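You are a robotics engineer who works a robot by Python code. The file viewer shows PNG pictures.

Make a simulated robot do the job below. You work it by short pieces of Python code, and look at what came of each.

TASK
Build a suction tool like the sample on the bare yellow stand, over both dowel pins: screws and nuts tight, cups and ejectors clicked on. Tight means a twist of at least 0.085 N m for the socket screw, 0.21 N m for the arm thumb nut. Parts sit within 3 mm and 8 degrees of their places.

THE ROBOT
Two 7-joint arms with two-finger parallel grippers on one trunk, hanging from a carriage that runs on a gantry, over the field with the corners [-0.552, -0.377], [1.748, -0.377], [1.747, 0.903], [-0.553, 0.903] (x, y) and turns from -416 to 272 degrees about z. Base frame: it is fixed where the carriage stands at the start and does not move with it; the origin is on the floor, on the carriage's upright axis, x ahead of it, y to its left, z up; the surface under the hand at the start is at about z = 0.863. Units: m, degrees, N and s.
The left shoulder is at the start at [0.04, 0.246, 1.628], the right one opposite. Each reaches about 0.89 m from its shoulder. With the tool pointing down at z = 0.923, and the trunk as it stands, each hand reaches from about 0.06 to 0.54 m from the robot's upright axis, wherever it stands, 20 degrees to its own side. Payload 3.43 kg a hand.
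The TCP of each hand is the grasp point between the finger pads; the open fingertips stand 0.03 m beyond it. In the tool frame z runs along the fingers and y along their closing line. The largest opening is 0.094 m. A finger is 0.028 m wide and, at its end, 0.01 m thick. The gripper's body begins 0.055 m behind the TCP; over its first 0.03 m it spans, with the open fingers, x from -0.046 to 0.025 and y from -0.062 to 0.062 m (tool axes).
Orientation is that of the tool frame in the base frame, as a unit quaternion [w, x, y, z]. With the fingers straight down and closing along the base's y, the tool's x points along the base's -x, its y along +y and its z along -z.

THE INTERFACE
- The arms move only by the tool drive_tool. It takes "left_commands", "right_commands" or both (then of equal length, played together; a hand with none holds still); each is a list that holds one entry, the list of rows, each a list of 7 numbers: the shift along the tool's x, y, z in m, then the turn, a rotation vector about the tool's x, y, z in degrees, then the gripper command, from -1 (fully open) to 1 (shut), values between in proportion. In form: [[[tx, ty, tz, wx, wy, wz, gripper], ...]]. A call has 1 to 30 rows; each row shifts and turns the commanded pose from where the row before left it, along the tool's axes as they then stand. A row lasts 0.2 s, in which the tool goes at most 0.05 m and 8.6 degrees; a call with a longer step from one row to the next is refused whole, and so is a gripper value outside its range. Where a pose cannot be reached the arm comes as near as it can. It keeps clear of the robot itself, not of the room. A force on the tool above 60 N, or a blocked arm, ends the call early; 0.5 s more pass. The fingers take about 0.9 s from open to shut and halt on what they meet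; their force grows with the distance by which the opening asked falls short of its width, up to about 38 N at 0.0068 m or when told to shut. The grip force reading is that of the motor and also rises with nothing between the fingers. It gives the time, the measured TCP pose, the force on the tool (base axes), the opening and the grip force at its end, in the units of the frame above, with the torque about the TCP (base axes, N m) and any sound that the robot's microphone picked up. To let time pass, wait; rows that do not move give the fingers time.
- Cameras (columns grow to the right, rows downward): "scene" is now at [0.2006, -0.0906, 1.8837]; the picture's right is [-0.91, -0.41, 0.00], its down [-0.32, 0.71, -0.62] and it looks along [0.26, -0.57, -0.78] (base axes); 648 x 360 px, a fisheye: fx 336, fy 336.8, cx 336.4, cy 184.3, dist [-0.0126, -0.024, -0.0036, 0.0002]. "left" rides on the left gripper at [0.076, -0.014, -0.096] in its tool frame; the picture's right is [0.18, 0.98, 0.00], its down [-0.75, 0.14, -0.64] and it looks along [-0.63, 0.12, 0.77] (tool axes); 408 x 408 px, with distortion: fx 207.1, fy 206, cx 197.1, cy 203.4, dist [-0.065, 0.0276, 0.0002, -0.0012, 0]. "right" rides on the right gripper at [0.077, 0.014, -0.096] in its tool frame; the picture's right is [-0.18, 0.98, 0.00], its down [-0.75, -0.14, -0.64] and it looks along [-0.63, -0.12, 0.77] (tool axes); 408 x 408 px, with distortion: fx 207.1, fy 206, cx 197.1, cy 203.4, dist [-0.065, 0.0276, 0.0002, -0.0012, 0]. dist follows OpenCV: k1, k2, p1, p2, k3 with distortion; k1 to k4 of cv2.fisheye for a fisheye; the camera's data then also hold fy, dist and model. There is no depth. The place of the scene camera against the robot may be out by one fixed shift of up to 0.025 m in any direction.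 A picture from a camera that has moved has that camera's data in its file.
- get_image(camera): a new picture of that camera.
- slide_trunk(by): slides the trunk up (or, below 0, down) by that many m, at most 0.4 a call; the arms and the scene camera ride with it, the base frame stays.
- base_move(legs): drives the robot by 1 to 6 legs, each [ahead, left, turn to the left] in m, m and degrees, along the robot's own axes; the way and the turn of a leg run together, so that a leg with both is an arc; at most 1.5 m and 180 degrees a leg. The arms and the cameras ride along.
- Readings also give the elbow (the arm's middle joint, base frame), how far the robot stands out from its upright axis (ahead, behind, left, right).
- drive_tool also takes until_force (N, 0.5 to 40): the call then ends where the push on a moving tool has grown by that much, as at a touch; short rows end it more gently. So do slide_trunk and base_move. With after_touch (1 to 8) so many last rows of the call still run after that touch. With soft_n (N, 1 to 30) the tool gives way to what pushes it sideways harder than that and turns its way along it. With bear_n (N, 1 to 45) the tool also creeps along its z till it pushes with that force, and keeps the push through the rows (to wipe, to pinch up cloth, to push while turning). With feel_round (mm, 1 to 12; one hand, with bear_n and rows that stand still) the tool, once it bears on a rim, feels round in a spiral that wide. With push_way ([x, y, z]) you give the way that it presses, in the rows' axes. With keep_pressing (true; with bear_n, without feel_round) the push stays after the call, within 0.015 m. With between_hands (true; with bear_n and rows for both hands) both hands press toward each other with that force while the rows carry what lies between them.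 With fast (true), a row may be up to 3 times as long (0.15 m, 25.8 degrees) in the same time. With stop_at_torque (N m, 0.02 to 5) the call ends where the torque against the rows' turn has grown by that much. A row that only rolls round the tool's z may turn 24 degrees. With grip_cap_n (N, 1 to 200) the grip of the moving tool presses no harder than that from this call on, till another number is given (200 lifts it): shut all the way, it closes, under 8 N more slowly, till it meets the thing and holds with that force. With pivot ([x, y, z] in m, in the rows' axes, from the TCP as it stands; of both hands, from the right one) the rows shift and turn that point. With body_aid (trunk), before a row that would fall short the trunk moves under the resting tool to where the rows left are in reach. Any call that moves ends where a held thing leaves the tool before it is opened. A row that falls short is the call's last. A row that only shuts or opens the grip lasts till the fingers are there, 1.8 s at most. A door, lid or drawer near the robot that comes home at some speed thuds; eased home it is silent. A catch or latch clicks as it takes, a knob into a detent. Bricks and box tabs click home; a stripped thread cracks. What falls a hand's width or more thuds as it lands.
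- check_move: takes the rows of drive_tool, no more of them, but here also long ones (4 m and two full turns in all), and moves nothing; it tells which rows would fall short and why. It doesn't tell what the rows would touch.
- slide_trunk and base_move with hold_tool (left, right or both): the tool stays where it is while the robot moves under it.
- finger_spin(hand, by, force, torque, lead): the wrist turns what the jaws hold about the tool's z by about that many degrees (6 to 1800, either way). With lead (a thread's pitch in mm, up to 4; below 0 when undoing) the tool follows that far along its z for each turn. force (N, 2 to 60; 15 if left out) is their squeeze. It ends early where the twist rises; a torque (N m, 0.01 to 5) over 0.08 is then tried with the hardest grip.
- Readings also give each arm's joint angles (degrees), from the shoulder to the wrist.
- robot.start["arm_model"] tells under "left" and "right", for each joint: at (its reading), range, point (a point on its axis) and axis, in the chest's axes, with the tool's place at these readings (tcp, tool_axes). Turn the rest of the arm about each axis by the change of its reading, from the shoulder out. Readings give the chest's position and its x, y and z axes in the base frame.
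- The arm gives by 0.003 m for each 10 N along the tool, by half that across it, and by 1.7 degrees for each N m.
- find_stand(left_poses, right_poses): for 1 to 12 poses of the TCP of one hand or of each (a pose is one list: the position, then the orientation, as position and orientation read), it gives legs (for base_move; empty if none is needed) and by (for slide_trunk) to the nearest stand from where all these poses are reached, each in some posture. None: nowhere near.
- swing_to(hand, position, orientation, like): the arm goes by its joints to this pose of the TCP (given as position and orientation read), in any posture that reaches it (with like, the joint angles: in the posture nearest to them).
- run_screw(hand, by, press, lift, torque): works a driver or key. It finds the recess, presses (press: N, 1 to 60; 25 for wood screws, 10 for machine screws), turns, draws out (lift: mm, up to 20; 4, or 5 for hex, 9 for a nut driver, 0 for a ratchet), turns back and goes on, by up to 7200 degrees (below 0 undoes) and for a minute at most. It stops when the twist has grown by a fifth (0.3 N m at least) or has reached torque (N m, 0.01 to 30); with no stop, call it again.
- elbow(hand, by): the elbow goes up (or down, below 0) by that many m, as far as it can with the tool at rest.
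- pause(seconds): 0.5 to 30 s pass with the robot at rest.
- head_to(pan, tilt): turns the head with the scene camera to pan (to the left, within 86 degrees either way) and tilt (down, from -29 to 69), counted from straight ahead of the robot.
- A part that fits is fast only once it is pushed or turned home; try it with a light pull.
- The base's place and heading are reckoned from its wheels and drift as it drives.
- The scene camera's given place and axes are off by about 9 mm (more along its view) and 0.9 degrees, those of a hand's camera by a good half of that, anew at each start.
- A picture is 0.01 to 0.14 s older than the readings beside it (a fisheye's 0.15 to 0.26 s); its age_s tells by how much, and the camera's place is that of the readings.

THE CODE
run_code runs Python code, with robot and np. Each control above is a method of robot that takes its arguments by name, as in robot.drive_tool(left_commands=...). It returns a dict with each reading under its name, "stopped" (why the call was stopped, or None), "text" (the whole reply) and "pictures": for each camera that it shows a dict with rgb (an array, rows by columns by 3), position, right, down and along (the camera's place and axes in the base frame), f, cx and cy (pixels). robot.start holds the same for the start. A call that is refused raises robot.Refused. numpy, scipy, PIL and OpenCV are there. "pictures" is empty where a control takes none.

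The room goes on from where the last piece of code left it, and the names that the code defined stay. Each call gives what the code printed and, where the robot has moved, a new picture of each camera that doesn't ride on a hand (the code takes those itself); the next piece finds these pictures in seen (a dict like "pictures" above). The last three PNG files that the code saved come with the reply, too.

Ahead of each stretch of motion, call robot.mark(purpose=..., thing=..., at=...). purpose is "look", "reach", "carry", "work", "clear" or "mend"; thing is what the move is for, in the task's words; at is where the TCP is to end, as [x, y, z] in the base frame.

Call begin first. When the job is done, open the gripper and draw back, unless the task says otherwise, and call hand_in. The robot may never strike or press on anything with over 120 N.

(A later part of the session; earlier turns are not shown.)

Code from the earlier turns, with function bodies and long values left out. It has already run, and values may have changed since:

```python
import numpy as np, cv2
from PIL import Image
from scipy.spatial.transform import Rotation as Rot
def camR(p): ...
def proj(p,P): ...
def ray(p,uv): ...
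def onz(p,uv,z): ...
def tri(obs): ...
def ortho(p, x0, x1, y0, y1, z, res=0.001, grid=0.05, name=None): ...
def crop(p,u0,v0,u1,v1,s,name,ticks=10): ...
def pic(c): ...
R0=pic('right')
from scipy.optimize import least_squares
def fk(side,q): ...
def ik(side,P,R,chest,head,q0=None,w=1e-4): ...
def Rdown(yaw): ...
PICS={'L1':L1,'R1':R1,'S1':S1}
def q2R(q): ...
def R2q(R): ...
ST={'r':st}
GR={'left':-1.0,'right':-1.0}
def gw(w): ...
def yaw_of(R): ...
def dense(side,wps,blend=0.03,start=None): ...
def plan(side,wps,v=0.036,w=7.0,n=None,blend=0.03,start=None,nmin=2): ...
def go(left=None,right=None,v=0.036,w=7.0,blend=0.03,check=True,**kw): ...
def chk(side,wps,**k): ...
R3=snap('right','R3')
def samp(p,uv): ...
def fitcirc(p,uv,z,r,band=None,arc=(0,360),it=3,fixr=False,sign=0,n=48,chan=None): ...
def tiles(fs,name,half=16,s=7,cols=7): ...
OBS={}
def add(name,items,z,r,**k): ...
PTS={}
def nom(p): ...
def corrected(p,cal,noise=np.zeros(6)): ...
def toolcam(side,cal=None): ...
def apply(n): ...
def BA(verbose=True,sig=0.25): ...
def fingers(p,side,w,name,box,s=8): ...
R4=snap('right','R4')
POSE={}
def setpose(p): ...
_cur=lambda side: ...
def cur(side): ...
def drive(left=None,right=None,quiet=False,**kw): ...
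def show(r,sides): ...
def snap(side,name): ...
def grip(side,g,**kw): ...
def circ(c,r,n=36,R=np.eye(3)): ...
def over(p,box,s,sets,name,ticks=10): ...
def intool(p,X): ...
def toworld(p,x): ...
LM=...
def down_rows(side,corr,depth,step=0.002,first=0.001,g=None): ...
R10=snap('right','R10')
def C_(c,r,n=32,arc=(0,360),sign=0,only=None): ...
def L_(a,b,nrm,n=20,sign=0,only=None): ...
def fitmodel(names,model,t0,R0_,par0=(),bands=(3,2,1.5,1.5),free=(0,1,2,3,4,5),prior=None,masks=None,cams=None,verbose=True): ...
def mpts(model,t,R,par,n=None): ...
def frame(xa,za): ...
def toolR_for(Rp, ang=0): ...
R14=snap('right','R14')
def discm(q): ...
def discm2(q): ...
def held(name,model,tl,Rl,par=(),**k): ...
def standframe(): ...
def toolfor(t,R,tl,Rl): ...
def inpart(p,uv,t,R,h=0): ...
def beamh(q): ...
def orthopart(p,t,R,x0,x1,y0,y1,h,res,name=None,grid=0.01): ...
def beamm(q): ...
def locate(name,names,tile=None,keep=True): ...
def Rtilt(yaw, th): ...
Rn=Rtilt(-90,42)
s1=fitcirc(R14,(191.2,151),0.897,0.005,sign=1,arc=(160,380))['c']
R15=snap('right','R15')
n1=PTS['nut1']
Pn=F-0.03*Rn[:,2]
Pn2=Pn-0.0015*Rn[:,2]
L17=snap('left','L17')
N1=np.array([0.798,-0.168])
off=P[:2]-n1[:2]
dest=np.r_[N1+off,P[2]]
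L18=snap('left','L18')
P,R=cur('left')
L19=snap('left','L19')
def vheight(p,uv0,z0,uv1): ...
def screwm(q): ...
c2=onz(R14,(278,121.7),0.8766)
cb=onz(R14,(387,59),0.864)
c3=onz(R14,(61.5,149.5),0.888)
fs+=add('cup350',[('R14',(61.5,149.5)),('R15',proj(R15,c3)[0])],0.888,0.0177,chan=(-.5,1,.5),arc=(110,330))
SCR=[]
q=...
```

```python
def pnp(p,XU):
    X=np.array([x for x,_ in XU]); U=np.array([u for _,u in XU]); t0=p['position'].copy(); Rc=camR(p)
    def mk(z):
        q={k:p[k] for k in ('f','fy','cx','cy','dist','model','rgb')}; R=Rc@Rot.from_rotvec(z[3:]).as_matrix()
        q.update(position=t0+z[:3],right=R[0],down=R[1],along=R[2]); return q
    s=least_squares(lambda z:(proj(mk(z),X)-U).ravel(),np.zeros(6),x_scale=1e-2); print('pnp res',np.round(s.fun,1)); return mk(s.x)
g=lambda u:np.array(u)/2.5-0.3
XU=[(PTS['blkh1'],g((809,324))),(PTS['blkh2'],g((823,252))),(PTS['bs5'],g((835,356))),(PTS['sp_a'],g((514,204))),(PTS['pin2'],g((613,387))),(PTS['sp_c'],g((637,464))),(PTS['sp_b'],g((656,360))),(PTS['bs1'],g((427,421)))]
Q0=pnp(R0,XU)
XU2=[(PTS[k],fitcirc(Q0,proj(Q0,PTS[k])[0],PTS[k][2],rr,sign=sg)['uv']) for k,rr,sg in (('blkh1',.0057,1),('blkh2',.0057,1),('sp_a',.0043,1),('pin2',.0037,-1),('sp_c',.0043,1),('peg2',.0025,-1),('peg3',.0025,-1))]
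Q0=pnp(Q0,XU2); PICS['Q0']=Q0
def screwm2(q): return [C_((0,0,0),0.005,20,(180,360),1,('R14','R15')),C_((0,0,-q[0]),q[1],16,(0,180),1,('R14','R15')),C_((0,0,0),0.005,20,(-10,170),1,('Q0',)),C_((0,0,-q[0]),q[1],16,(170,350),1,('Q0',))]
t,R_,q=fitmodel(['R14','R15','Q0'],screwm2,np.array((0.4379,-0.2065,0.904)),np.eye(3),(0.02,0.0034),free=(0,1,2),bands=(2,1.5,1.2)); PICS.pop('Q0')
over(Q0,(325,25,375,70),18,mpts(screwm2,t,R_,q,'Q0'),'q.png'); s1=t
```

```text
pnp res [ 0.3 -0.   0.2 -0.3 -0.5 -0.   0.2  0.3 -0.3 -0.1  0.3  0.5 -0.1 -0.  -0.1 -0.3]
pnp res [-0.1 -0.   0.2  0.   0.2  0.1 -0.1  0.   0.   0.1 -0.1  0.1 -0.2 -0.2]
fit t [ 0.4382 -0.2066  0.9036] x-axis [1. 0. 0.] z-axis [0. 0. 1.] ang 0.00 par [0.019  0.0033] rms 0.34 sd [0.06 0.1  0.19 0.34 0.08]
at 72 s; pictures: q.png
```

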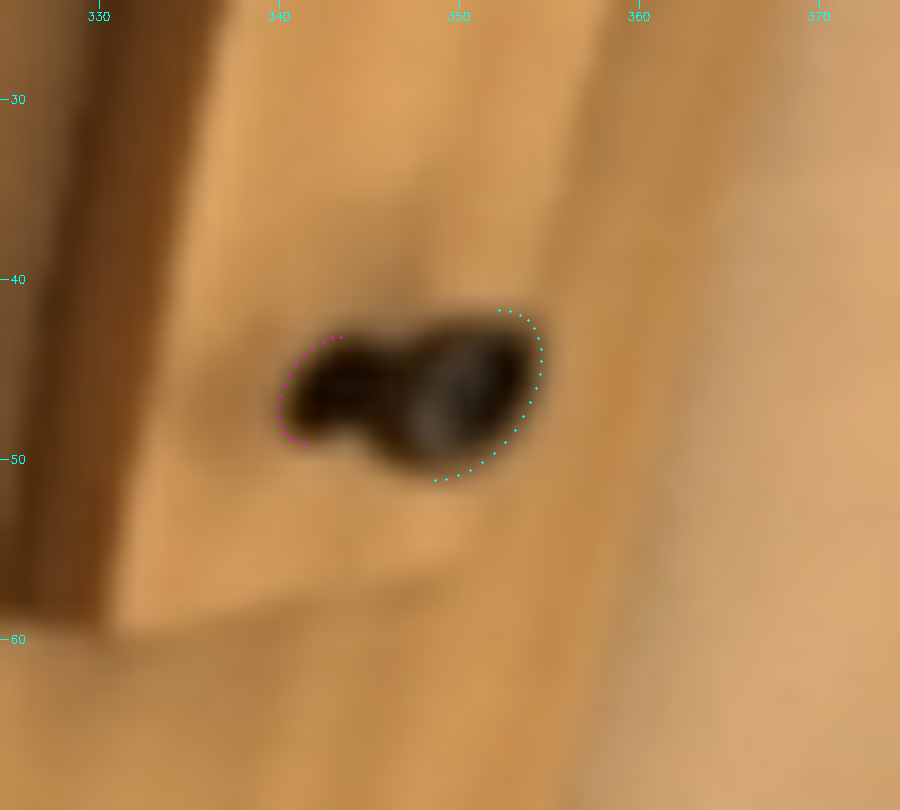

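```python
robot.mark(purpose="clear",thing="thumb nut",at=[0.798,-0.156,0.94])
r=robot.slide_trunk(by=0.045,hold_tool='right'); ST['r']=r; POSE.clear(); show(r,['left','right']); print(r['chest position'])
R16=snap('right','R16'); L20=snap('left','L20')
LM.update(blkh1=(0.0057,1),blkh2=(0.0057,1))
locate('R16',['blkh1','blkh2'])
robot.mark(purpose="reach",thing="first socket screw (right hand) and first arm (left hand)",at=[s1[0],s1[1],0.928])
go(left=[((0.86,-0.16,0.99),Rtilt(-80,25)),((1.12,-0.33,1.0),Rdown(-30))],right=[((s1[0],s1[1],0.938),Rdown(-90)),((s1[0],s1[1],0.928),Rdown(-90))],blend=0.04,w=8)
R17=snap('right','R17'); locate('R17',['blkh1','blkh2']); L21=snap('left','L21')
over(R17,(150,140,240,200),12,[circ(s1,0.005),circ(s1-[0,0,0.006],0.005),circ(s1-[0,0,0.019],0.0033)],'r.png'); crop(L21,0,0,408,300,3.5,'l.png',20);
```

```text
t=73.6 left P [0.7976, -0.1558, 0.9377] yaw -90.2 z-axis [-0.006 -0.666 -0.746] F [0.6, 0.7, -0.2] T [-0.02, -0.02, -0.03] w 0.0441 gf 0.0 q [-5.5, -1.4, -85.3, 70.2, 70.0, -38.8, 24.3]
t=73.6 right P [0.4376, -0.2106, 0.9388] yaw -89.9 z-axis [-0.008 -0.003 -1.   ] F [-0.4, 0.6, -0.2] T [0.01, -0.04, 0.01] w 0.0225 gf 0.0 q [-11.6, -7.5, 36.4, 94.7, -4.6, -80.5, -33.4]
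[0.8712, 0.0633, 1.5524]
R16 pose [ 0.4371 -0.2101  0.9392] yaw -89.91 z [-0.0059 -0.0022 -1.    ]
L20 pose [ 0.7979 -0.1546  0.9387] yaw -90.19 z [-0.0053 -0.664  -0.7477]
R16 located [ 0.4377 -0.2103  0.9392] z [-0.0057 -0.0023 -1.    ] yaw -89.91 with ['blkh1', 'blkh2'] res 0.06 shift [ 0.5 -0.1  0.1]
t=76.7 left P [1.12, -0.3313, 1.0012] yaw -30.0 z-axis [ 0.005 -0.003 -1.   ] F [0.3, 0.1, -0.6] T [0.01, -0.01, -0.01] w 0.0441 gf 0.1 q [-0.8, 2.4, -12.7, 92.4, 65.7, -92.1, 7.9]
t=76.7 right P [0.4368, -0.2075, 0.9274] yaw -90.0 z-axis [ 0.001 -0.004 -1.   ] F [-0.8, -0.6, 0.7] T [0.01, 0.03, 0.01] w 0.0225 gf 0.2 q [-11.2, -7.7, 37.4, 92.6, -5.1, -79.0, -33.9]
R17 pose [ 0.4376 -0.2063  0.9269] yaw -90.05 z [ 0.0035 -0.0036 -1.    ]
R17 located [ 0.4383 -0.2067  0.9277] z [ 0.0041 -0.004  -1.    ] yaw -90.03 with ['blkh1', 'blkh2'] res 0.09 shift [ 0.6 -0.3  0.8]
L21 pose [ 1.1185 -0.3313  1.0029] yaw -30.05 z [ 0.0045 -0.0047 -1.    ]
at 77 s; pictures: scene, r.png, l.png
```

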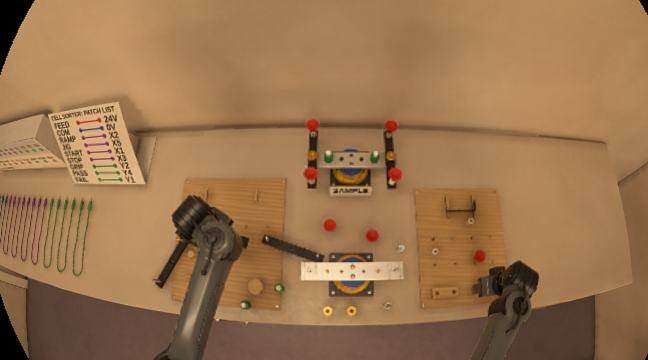

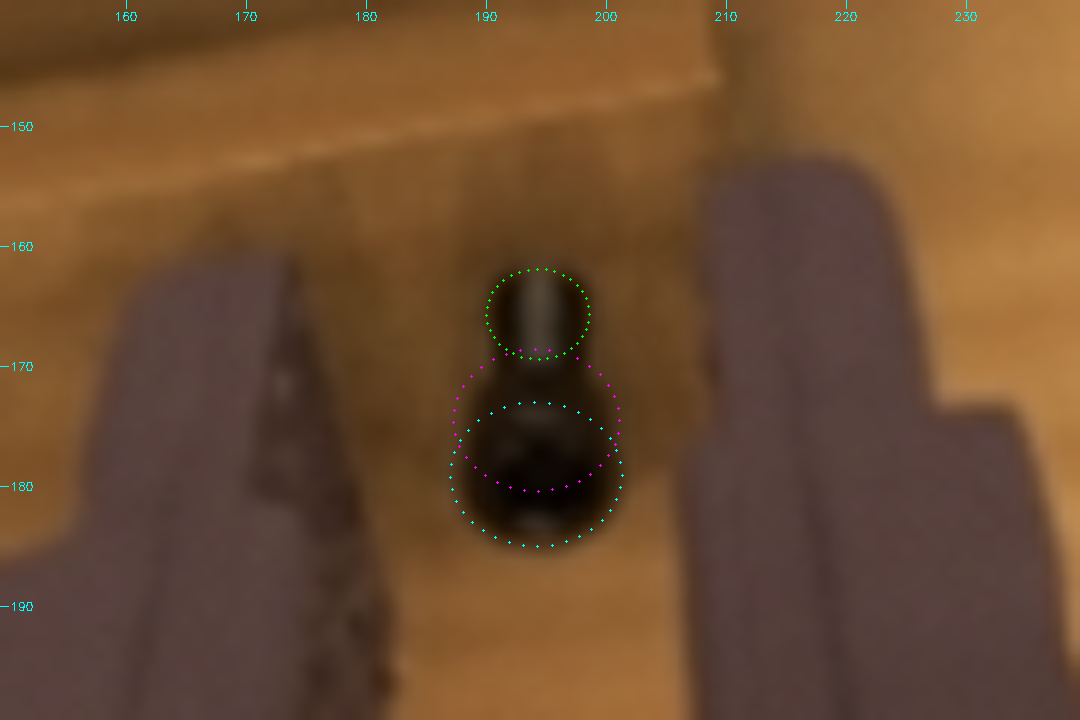

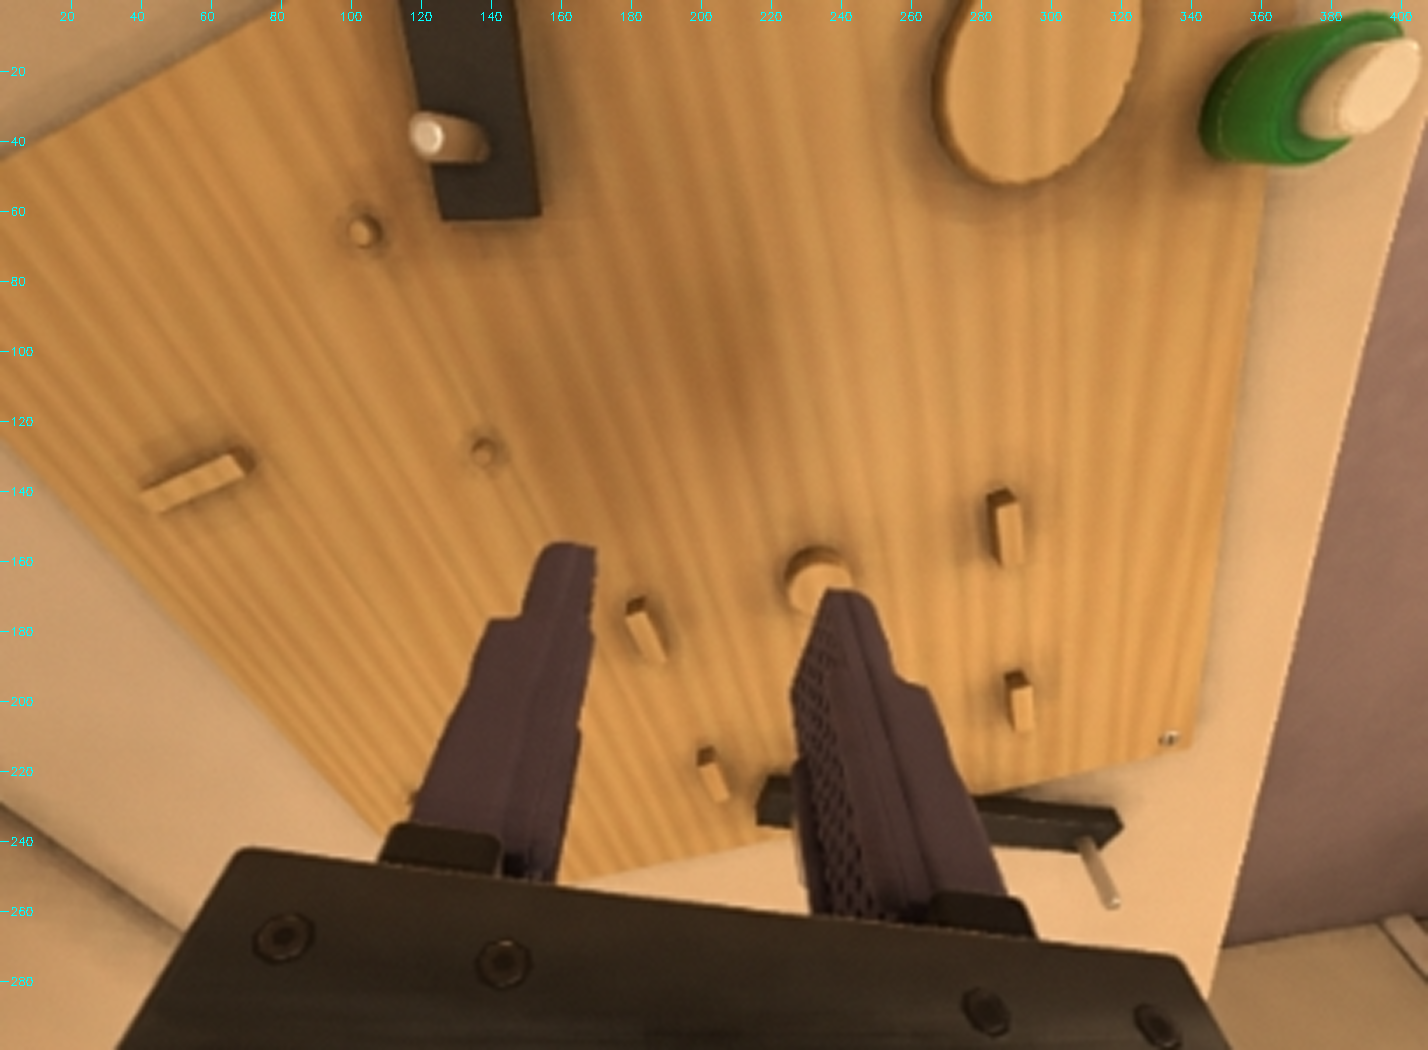

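```python
P,R=cur('right'); hd=intool(R17,s1); print(hd); Rs=R.T@np.eye(3)
grip('right',1.0); POSE['right']=(P,R)
SC,SA=standframe(); RS=Rot.from_euler('z',SA,degrees=True).as_matrix()
ZB=SC[2]+0.024; print(SC,ZB)
HL=SC+RS@[0.028,0,0.024]; HR=SC+RS@[-0.028,0,0.024]
tip=intool(R17,s1-[0,0,0.040]); tip[1]=0; hd[1]=0
Rt=Rdown(-90); tgt=HL+[0,0,0.008]-Rt@tip
robot.mark(purpose="carry",thing="first socket screw",at=list(map(float,tgt)))
go(right=[(P+[0,0,0.055],R),((0.77,-0.225,1.012),Rt),(tgt+[0,0,0.008],Rt),(tgt,Rt)],blend=0.028,v=0.034)
R18=snap('right','R18')
over(R18,(60,60,340,240),5.5,[circ(toworld(R18,hd),0.005),circ(toworld(R18,tip),0.003),circ(HL,0.0034),circ(HR,0.0034)]+[circ(SC+RS@[0,s*0.0125,0.024],0.0055) for s in (1,-1)],'r.png');
```

```text
[ 0.0001 -0.0001  0.0241]
t=77.5 right P [0.4368, -0.2075, 0.9274] yaw -90.0 z-axis [ 0.001 -0.004 -1.   ] F [-0.5, 0.4, 0.8] T [0.0, -0.02, -0.01] w 0.0083 gf 38.1 q [-11.2, -7.7, 37.4, 92.6, -5.1, -79.0, -33.9]
[ 0.7982 -0.267   0.9076] 0.9315750934106442
t=80.9 right P [0.8261, -0.2696, 1.002] yaw -90.2 z-axis [-0.004  0.007 -1.   ] F [0.5, 1.0, -0.4] T [-0.01, 0.0, -0.03] w 0.0083 gf 38.3 q [-3.8, 3.8, -38.8, 96.9, 14.2, -92.1, 24.0]
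R18 pose [ 0.8273 -0.269   1.001 ] yaw -90.06 z [-0.0035  0.0065 -1.    ]
at 81 s; pictures: scene, r.png
```

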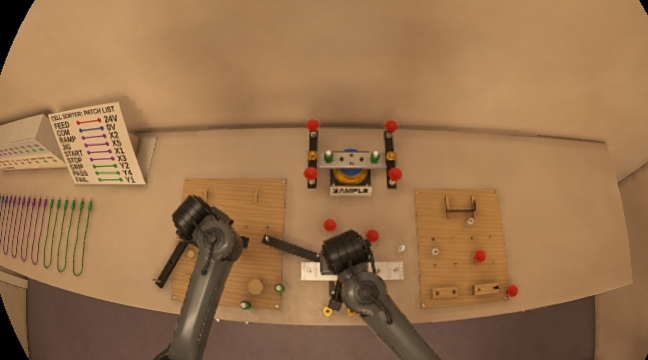

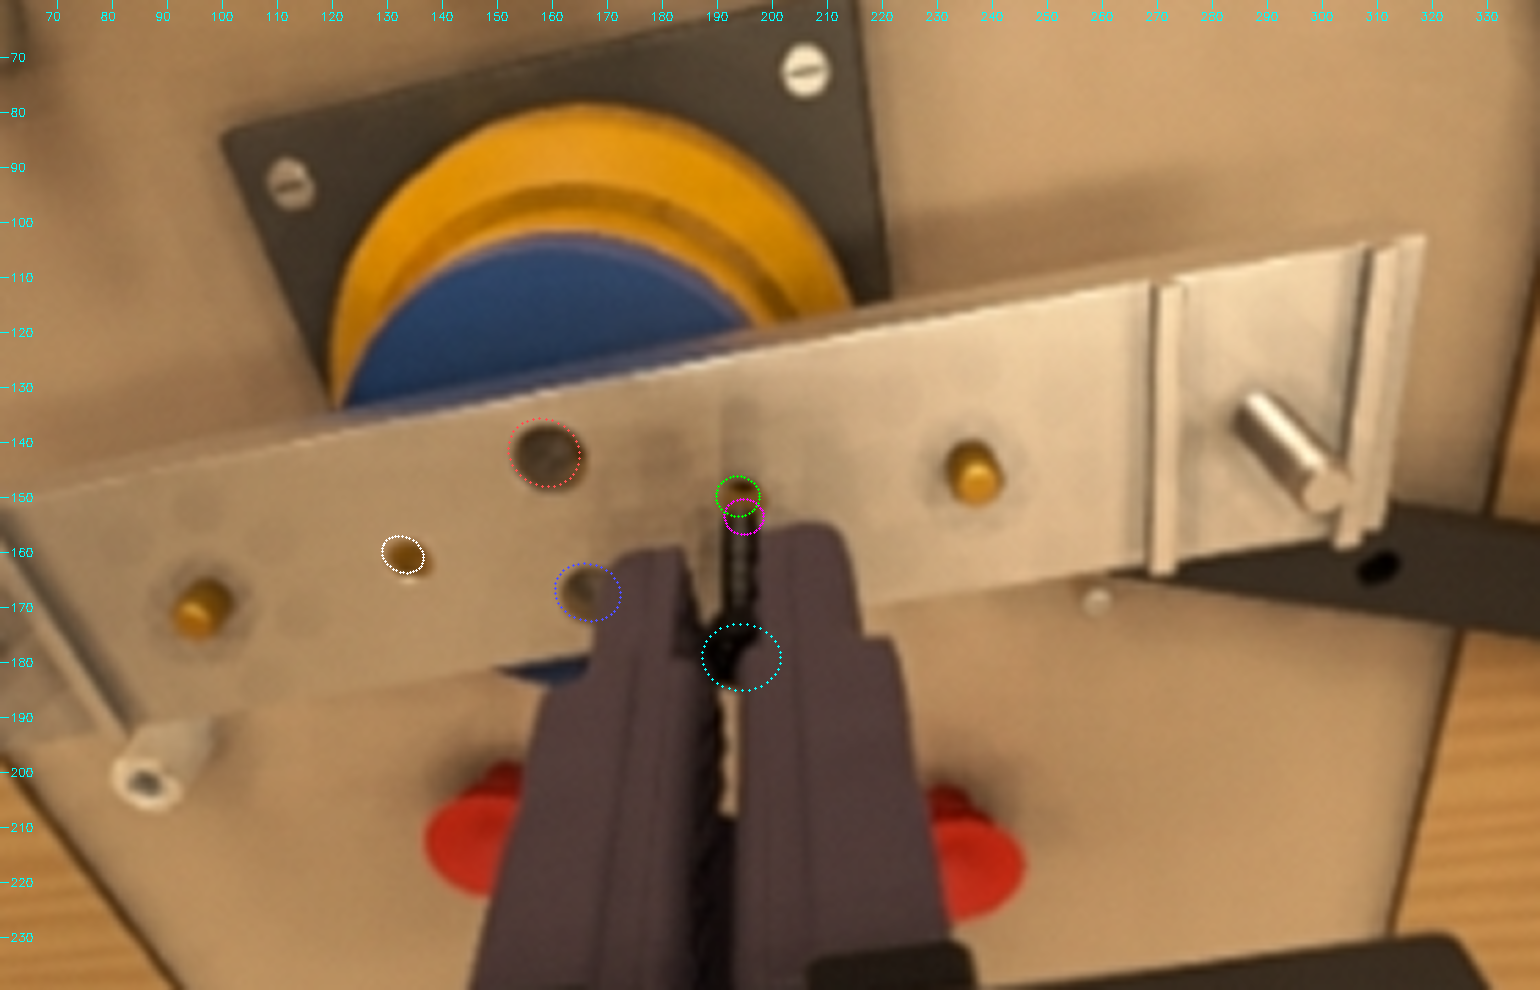

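```python
locate('R18',['st_b2','st_b4','sp_c'])
def beamtop(q): return [C_((0,0.0125,0),0.0055,sign=1),C_((-0.028,0,0),0.0034,20,sign=1),C_((0.028,0,0),0.0034,10,(20,160),sign=1),L_((-0.085,-0.023,0),(-0.04,-0.023,0),(0,-1,0)),L_((0.045,-0.023,0),(0.085,-0.023,0),(0,-1,0),sign=-1)]
tB,RB,_=fitmodel(['R18'],beamtop,SC+[0,0,0.024],RS,(),free=(0,1,5),bands=(2,1.5,1.2))
print('beam - stand',(tB-SC)*1000)
HL=tB+RB@[0.028,0,0]; HR=tB+RB@[-0.028,0,0]
print('tip - hole',(toworld(R18,tip)-HL)*1000)
a=over(R18,(178,138,212,190),20,[circ(toworld(R18,hd),0.005),circ(toworld(R18,tip),0.003,20),circ(HL,0.0034,20)],None); b=crop(R18,178,138,212,190,20,None)
Image.fromarray(np.hstack([a,np.clip(255*(b/255.)**0.6,0,255).astype(np.uint8)])).save('r.png')
```

```text
R18 located [ 0.8274 -0.2684  1.0014] z [-0.0036  0.007  -1.    ] yaw -90.05 with ['st_b2', 'st_b4'] res 0.07 shift [0.1 0.6 0.4]
fit t [ 0.799  -0.2675  0.9316] x-axis [1.     0.0031 0.    ] z-axis [0. 0. 1.] ang 0.18 par [] rms 0.18 sd [0.06 0.05 1.04]
beam - stand [ 0.7668 -0.4961 24.    ]
tip - hole [ 0.2069 -0.2438  5.7063]
at 81 s; pictures: r.png
```

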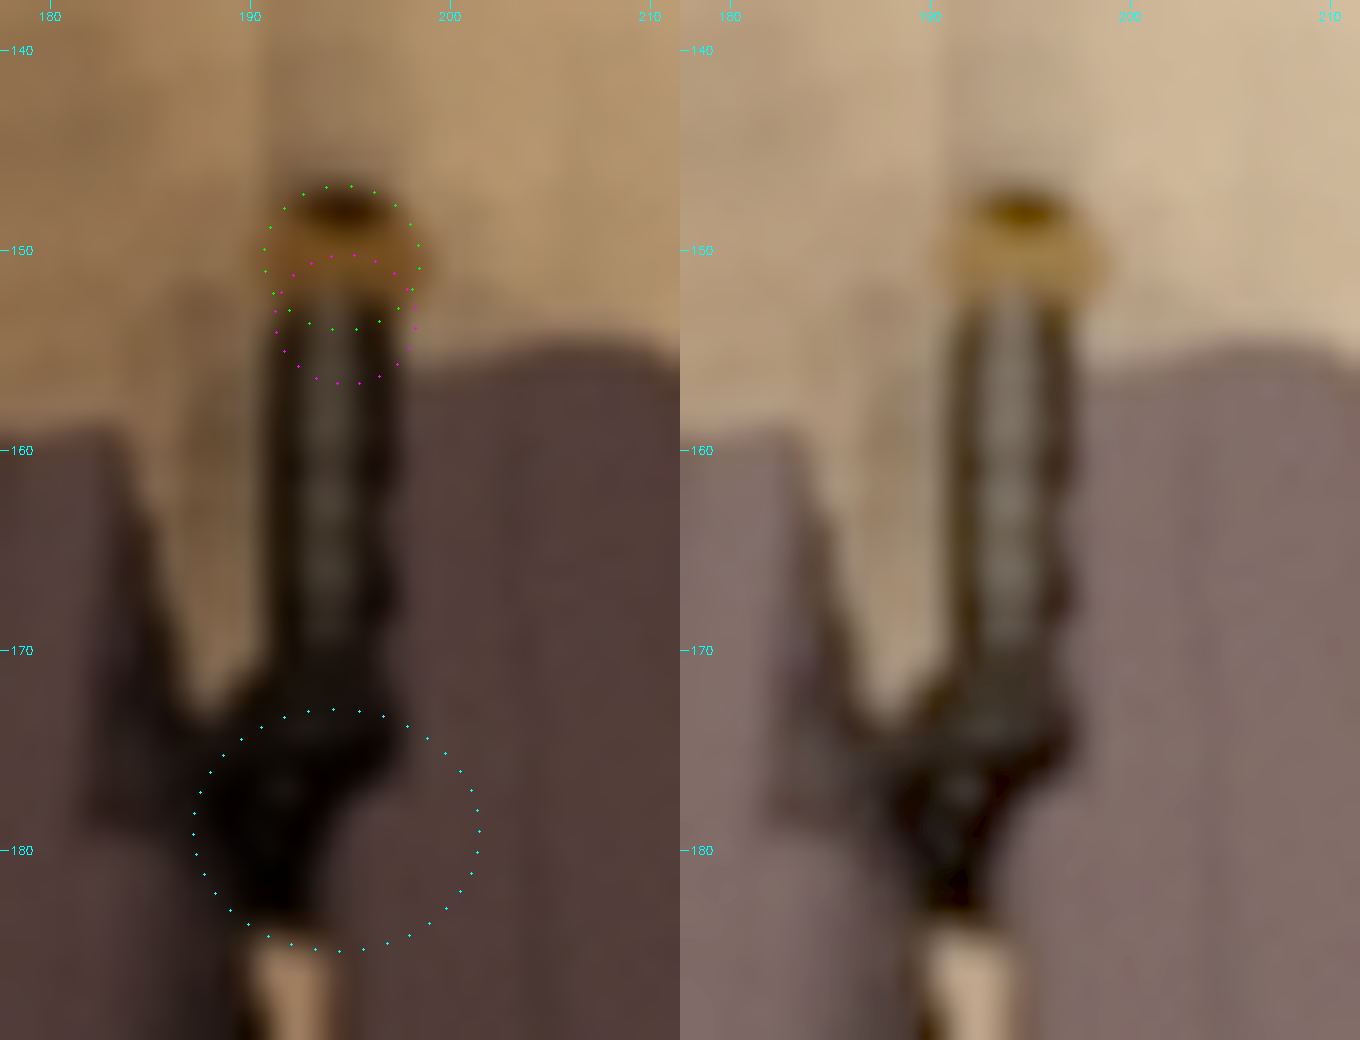

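```python
robot.mark(purpose="work",thing="first socket screw into its hole",at=[HL[0],HL[1],0.967])
r=drive(right=down_rows('right',(0.0002,-0.0002),0.038,step=0.0025,first=0.002),until_force=5)
R19=snap('right','R19'); locate('R19',['st_b2','st_b4'])
print('head top',toworld(R19,hd),'over beam',(toworld(R19,hd)-HL)*1000)
a=over(R19,(170,150,220,200),16,[circ(toworld(R19,hd),0.005),circ(HL,0.0034,20)],None)
Image.fromarray(np.clip(255*(a/255.)**0.7,0,255).astype(np.uint8)).save('r.png')
```

```text
t=85.0 right P [0.826, -0.268, 0.9653] yaw -90.2 z-axis [-0.004  0.007 -1.   ] F [0.5, 0.1, -0.2] T [0.02, 0.0, 0.0] w 0.0083 gf 38.6 q [-4.4, 2.2, -37.2, 90.6, 13.4, -86.1, 23.1]
  stopped: stopped in row 16 (right hand): the force on the tool changed by as much as was asked; the commanded pose now lies on the row's line, as far along as the tool got | ["stopped in row 16 (right hand): the force on the tool changed by as much as was asked; the commanded pose now lies on the row's line, as far along as the tool got"]
R19 pose [ 0.8267 -0.2679  0.9655] yaw -90.10 z [-0.0042  0.0045 -1.    ]
R19 located [ 0.8267 -0.2676  0.9652] z [-0.0042  0.0048 -1.    ] yaw -90.08 with ['st_b2', 'st_b4'] res 0.04 shift [ 0.   0.3 -0.3]
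head top [ 0.8266 -0.2674  0.9411] over beam [-0.4005 -0.0016  9.5622]
at 85 s; pictures: scene, r.png
```

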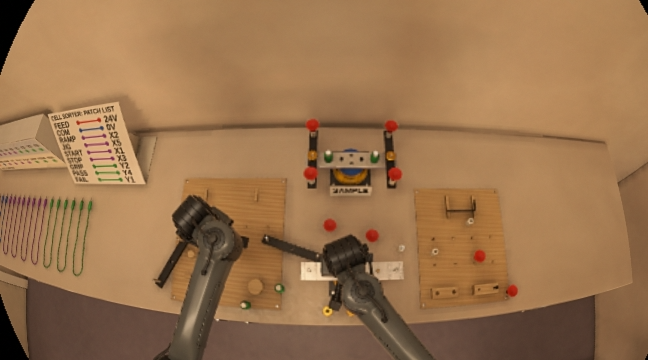

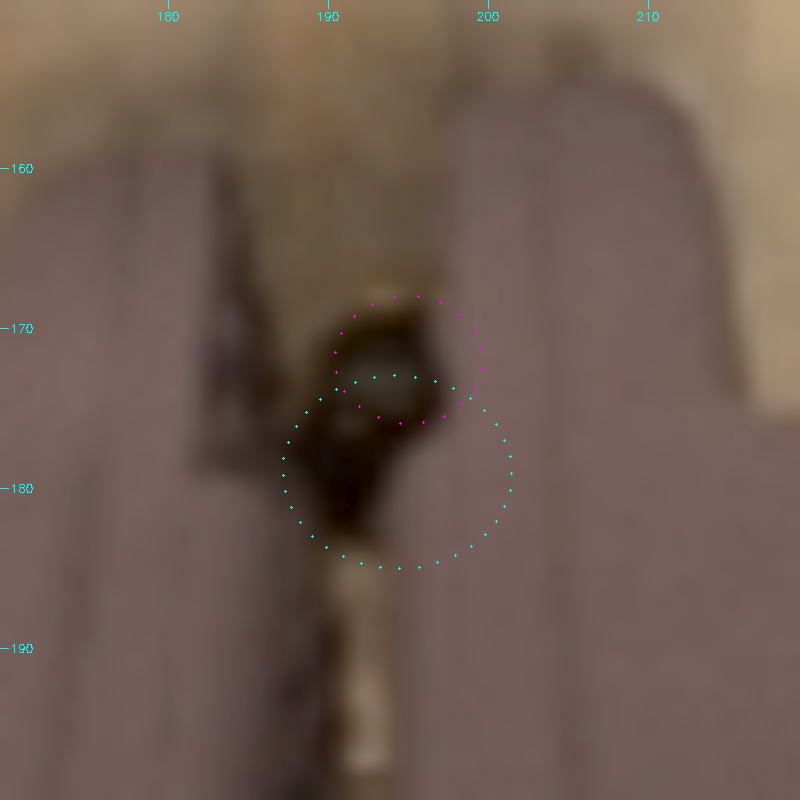

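```python
def spin(side,**k):
    r=robot.finger_spin(hand=side,**k); ST['r']=r; POSE.pop(side,None); GR[side]=gw(r[side+'_grip_width']); show(r,[side]); return r
robot.mark(purpose="work",thing="first socket screw, run it in and tighten",at=[HL[0],HL[1],0.963])
r=spin('right',by=720,force=15,torque=0.14,lead=0.75)
R20=snap('right','R20'); locate('R20',['st_b2','st_b4','st_b1','st_b3'])
a=over(R20,(160,145,230,205),14,[circ(HL+[0,0,0.0096],0.005),circ(HL+[0,0,0.006],0.005),circ(HL,0.0034,20)],None)
Image.fromarray(np.clip(255*(a/255.)**0.7,0,255).astype(np.uint8)).save('r.png'); crop(R20,0,0,408,300,3,'r2.png',20);
```

```text
t=129.3 right P [0.8268, -0.267, 0.9639] yaw -90.8 z-axis [-0.014  0.006 -1.   ] F [0.2, -0.6, 0.0] T [0.01, -0.01, 0.01] w 0.0157 gf 0.1 q [-4.1, 2.3, -38.1, 90.2, 15.9, -86.2, 22.2]
  stopped: None | ['fingers rolled: 720.0', 'strokes: 6']
R20 pose [ 0.8273 -0.2677  0.9645] yaw -90.78 z [-0.0122  0.0084 -0.9999]
R20 located [ 0.8273 -0.2671  0.9651] z [-0.0128  0.0076 -0.9999] yaw -90.64 with ['st_b2', 'st_b4', 'st_b1'] res 0.51 shift [-0.1  0.7  0.6]
at 129 s; pictures: scene, r.png, r2.png
```

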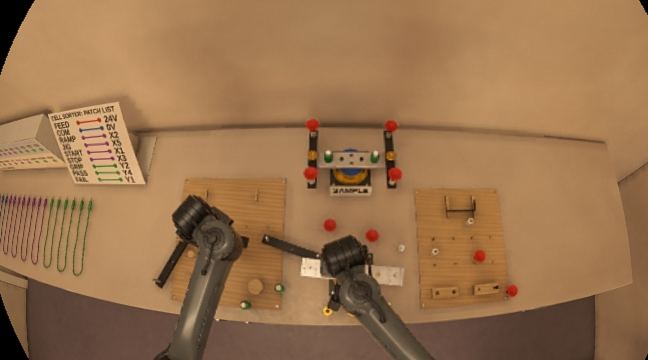

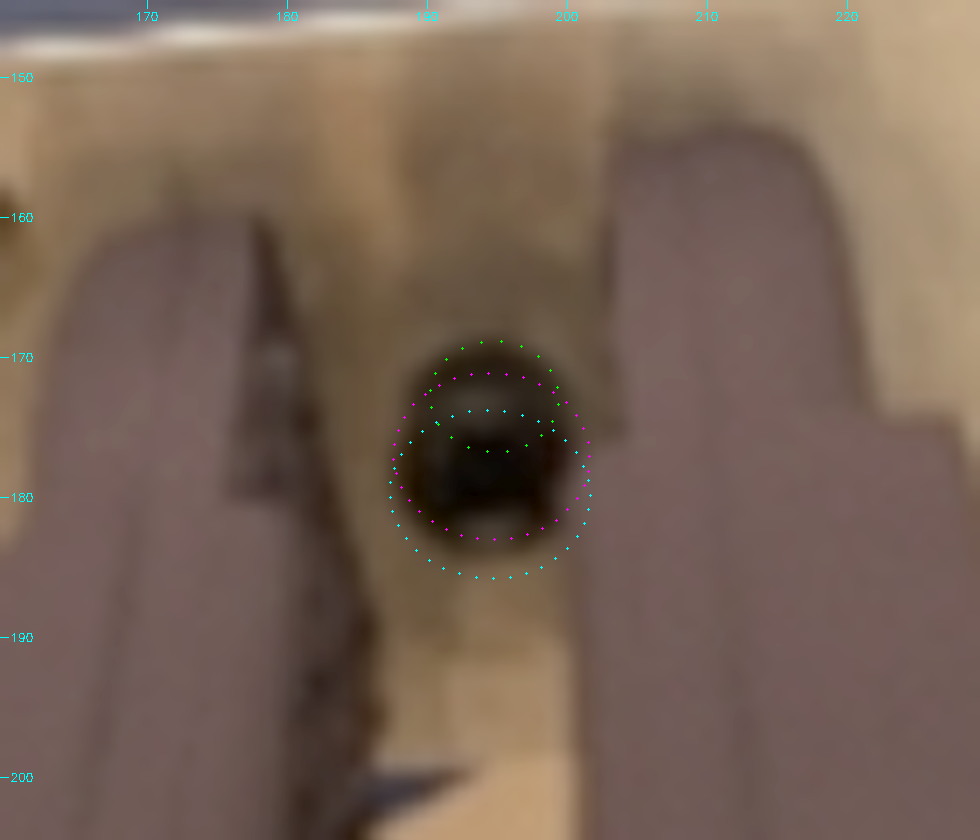

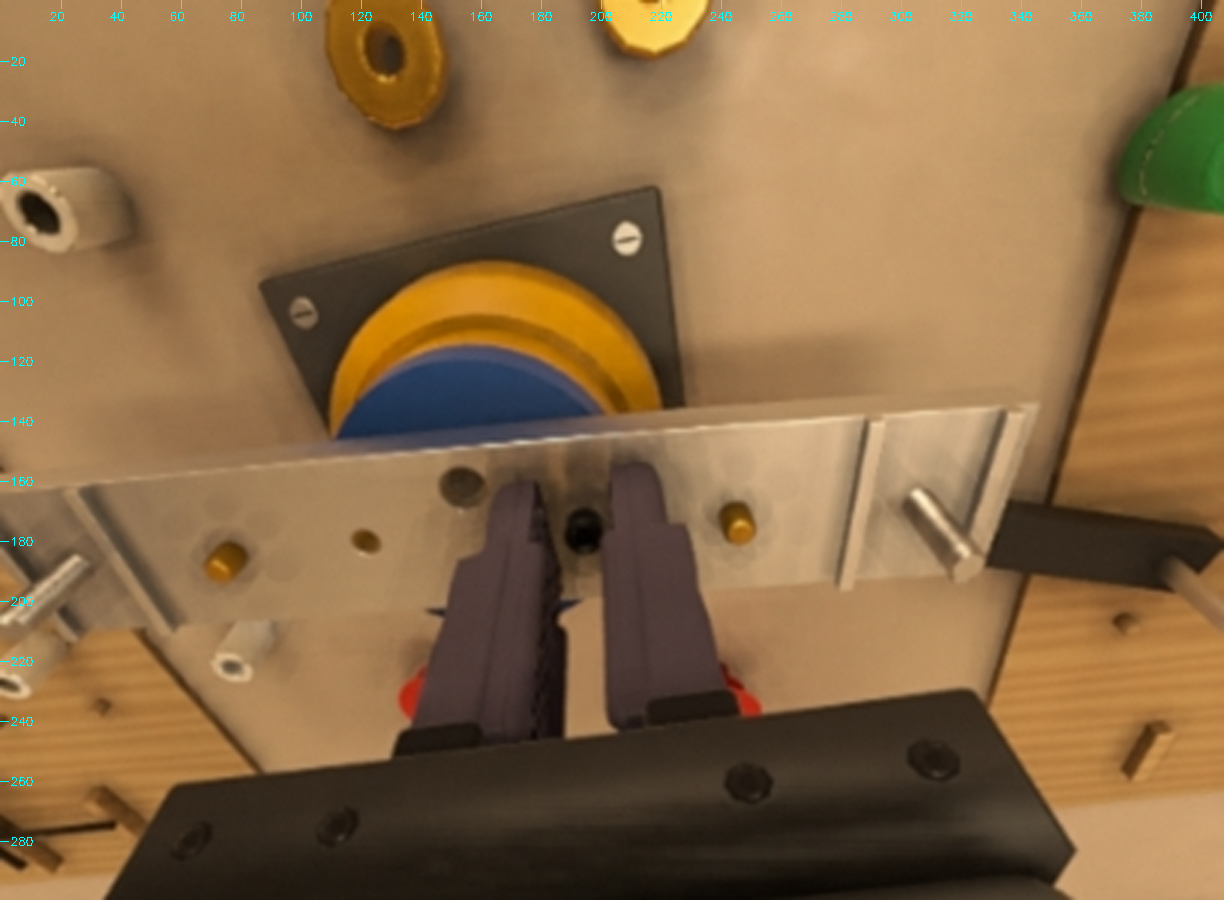

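```python
OBS['st_b1'].pop('R20')
PTS['sp_d']=tri([(PICS[n],u) for n,u in OBS['sp_d'].items()])[0]; LM['sp_d']=(0.0043,1)
locate('R20',['st_b2','st_b4','sp_c','sp_d'])
def beamtop2(q): return [C_((0,0.0125,0),0.0055,sign=1),C_((-0.028,0,0),0.0034,20,sign=1),L_((-0.085,-0.023,0),(-0.04,-0.023,0),(0,-1,0)),L_((0.05,-0.023,0),(0.085,-0.023,0),(0,-1,0),sign=-1),L_((-0.085,0.023,0),(0.085,0.023,0),(0,1,0),40,sign=-1)]
tB2,RB2,_=fitmodel(['R20'],beamtop2,tB,Rot.from_euler('z',2,degrees=True).as_matrix(),(),free=(0,1,5),bands=(4,2,1.5,1.2))
print('beam - stand',(tB2-SC)*1000)
over(R20,(0,120,360,230),4.4,mpts(beamtop2,tB2,RB2,()),'r2.png',20)
Hs=SC+RS@[0.028,0,0.024]
def headm(q): return [C_((0,0,0),q[0],20,(170,310),1),C_((0,0,-0.006),q[0],16,(50,170),1)]
t,_,q=fitmodel(['R20'],headm,Hs+[0,0,0.007],np.eye(3),(0.0048,),free=(0,2),bands=(2,1.5,1.2)); print('head top over beam',(t-Hs)*1000)
```

```text
R20 located [ 0.8269 -0.2671  0.9635] z [-0.0128  0.0057 -0.9999] yaw -90.85 with ['st_b2', 'st_b4', 'sp_c', 'sp_d'] res 0.52 shift [-0.2  0.8 -1.1]
fit t [ 0.8005 -0.265   0.9316] x-axis [0.9999 0.0168 0.    ] z-axis [0. 0. 1.] ang 0.96 par [] rms 0.21 sd [0.08 0.06 3.05]
beam - stand [ 2.2719  2.0035 24.    ]
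fit t [ 0.8266 -0.2671  0.9389] x-axis [1. 0. 0.] z-axis [0. 0. 1.] ang 0.00 par [0.0046] rms 0.15 sd [0.09 0.1  0.06]
head top over beam [0.3509 0.     7.2956]
at 129 s; pictures: r2.png
```

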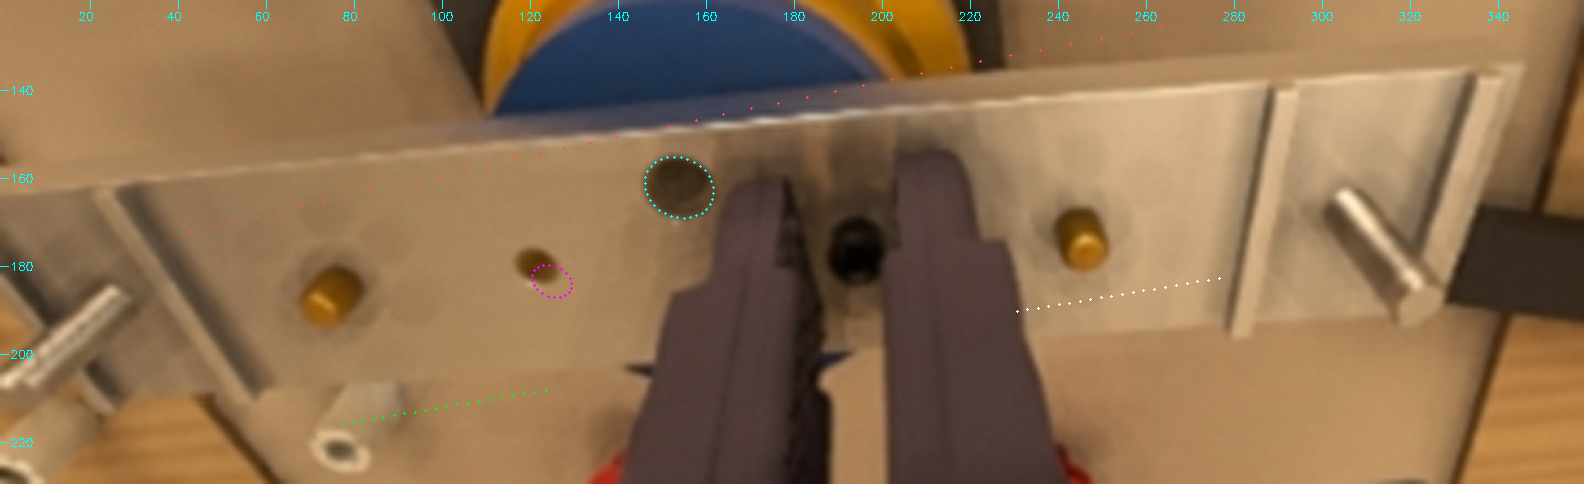

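```python
hN=fitcirc(R20,(154,162),ZB,0.0055,sign=1)['c']; hR=fitcirc(R20,(121.8,179.8),ZB,0.0034,sign=1)['c']
print((hN-SC)*1000,(hR-SC)*1000)
print([np.round((onz(R20,u,ZB)-SC)*1000,1) for u in ((22,162),(344,134.5))])
tB2,RB2,_=fitmodel(['R20'],beamtop2,SC+[0,0.002,0.024],Rot.from_euler('z',-4.5,degrees=True).as_matrix(),(),free=(0,1,5),bands=(4,2,1.5,1.2))
print('beam - stand',(tB2-SC)*1000)
over(R20,(0,120,360,230),4.4,mpts(beamtop2,tB2,RB2,()),'r2.png',20)
a=over(R20,(105,110,225,210),12,[circ(SC+[0,0.0125,0.02],0.004),circ(SC+[0,0,0.012],0.04,90)],None)
Image.fromarray(np.clip(255*(a/255.)**0.8,0,255).astype(np.uint8)).save('r.png')
```

```text
[ 2.0333 14.531  24.    ] [-26.9363   5.0594  24.    ]
[array([-93. ,  34.3,  24. ]), array([129.9,  11. ,  24. ])]
fit t [ 0.799  -0.2648  0.9316] x-axis [ 0.9944 -0.106   0.    ] z-axis [0. 0. 1.] ang -6.09 par [] rms 0.23 sd [0.06 0.03 0.78]
beam - stand [ 0.8072  2.1967 24.    ]
at 129 s; pictures: r2.png, r.png
```

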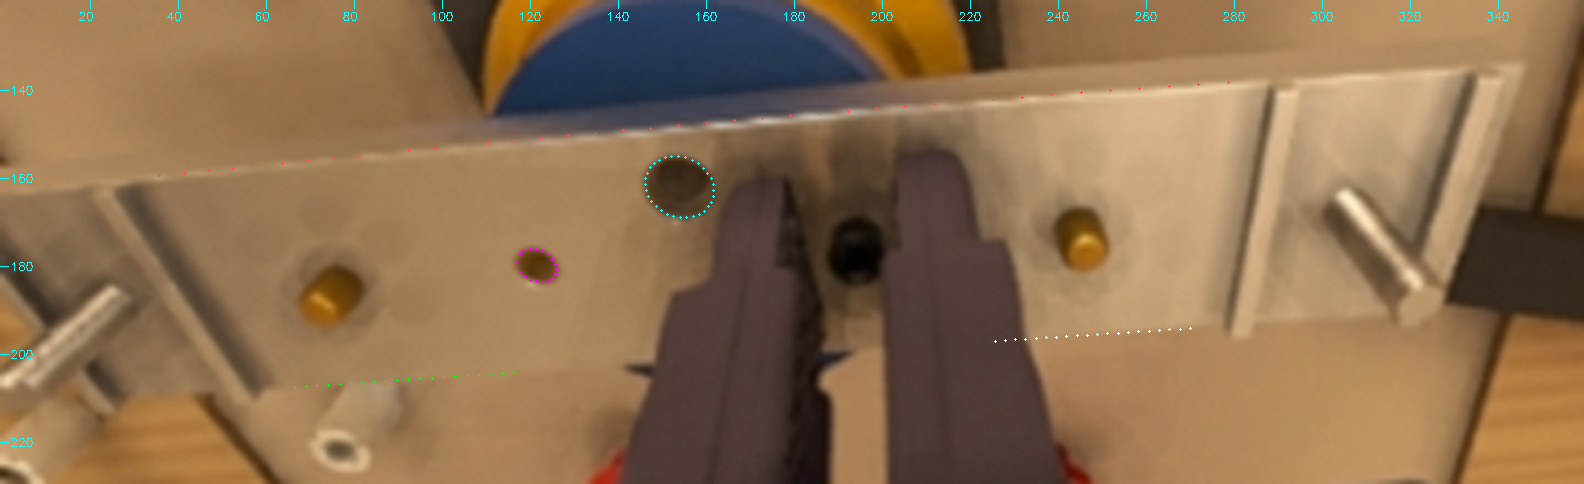

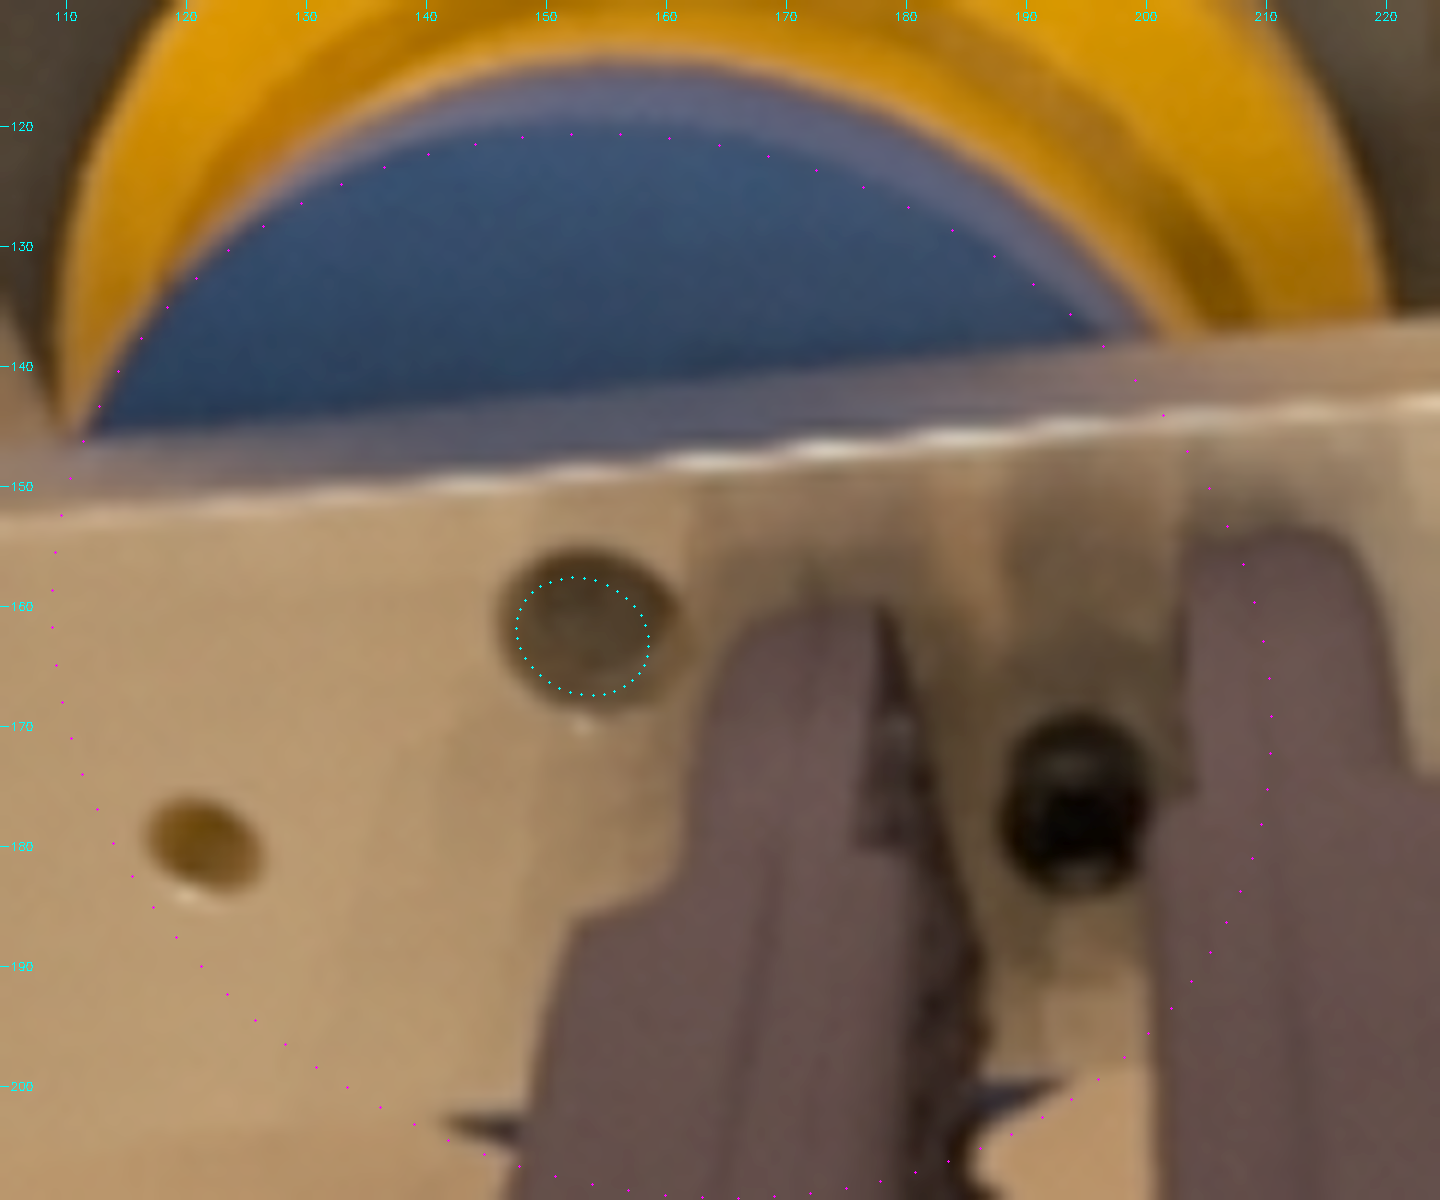

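```python
s2=np.array([s1[0]-0.050,s1[1]+0.0003,s1[2]])
P,R=cur('right'); setpose(L21)
robot.mark(purpose="mend",thing="square the disc and beam (left hand); second socket screw (right hand)",at=[SC[0],SC[1],0.975])
go(right=[(P+[0,0,0.04],R),((0.66,-0.23,1.005),Rdown(-90)),((s2[0],s2[1],0.965),Rdown(-90),gw(0.022)),((s2[0],s2[1],0.942),Rdown(-90))],
   left=[((1.06,-0.31,1.005),Rdown(-20)),((SC[0]+0.02,SC[1],1.0),Rdown(SA),-1),((SC[0],SC[1],0.975),Rdown(SA))],blend=0.02)
L22=snap('left','L22'); R21=snap('right','R21'); locate('L22',['st_b1','st_b2','sp_d','sp_c'],'t.png')
over(L22,(60,20,340,260),5,[circ(SC+[0,0,0.012],0.04,90),circ(SC,0.04,90)],'l.png',20)
over(R21,(150,130,240,190),10,[circ(s2,0.0047),circ(s2-[0,0,0.019],0.0033)],'r.png');
```

```text
t=134.1 left P [0.7996, -0.2664, 0.9747] yaw -0.2 z-axis [ 0.004 -0.    -1.   ] F [-0.5, 0.8, -0.2] T [0.04, -0.02, 0.01] w 0.0939 gf 0.1 q [3.4, -8.6, -50.0, 76.8, 34.5, -84.9, 106.7]
t=134.1 right P [0.3871, -0.2086, 0.9424] yaw -89.7 z-axis [-0.001 -0.001 -1.   ] F [0.3, 0.5, -0.2] T [0.01, 0.0, 0.0] w 0.0217 gf 0.0 q [-6.8, -5.4, 44.5, 90.7, -6.7, -81.9, -39.4]
L22 pose [ 0.7993 -0.2658  0.9749] yaw -0.23 z [ 0.0037  0.0029 -1.    ]
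R21 pose [ 0.3883 -0.2086  0.944 ] yaw -89.66 z [-0.0029 -0.0033 -1.    ]
L22 located [ 0.7995 -0.2668  0.9727] z [ 0.0031  0.0023 -1.    ] yaw -0.55 with ['st_b1', 'sp_d'] res 0.45 shift [ 0.2 -0.5 -2.1]
at 134 s; pictures: scene, t.png, l.png, r.png
```

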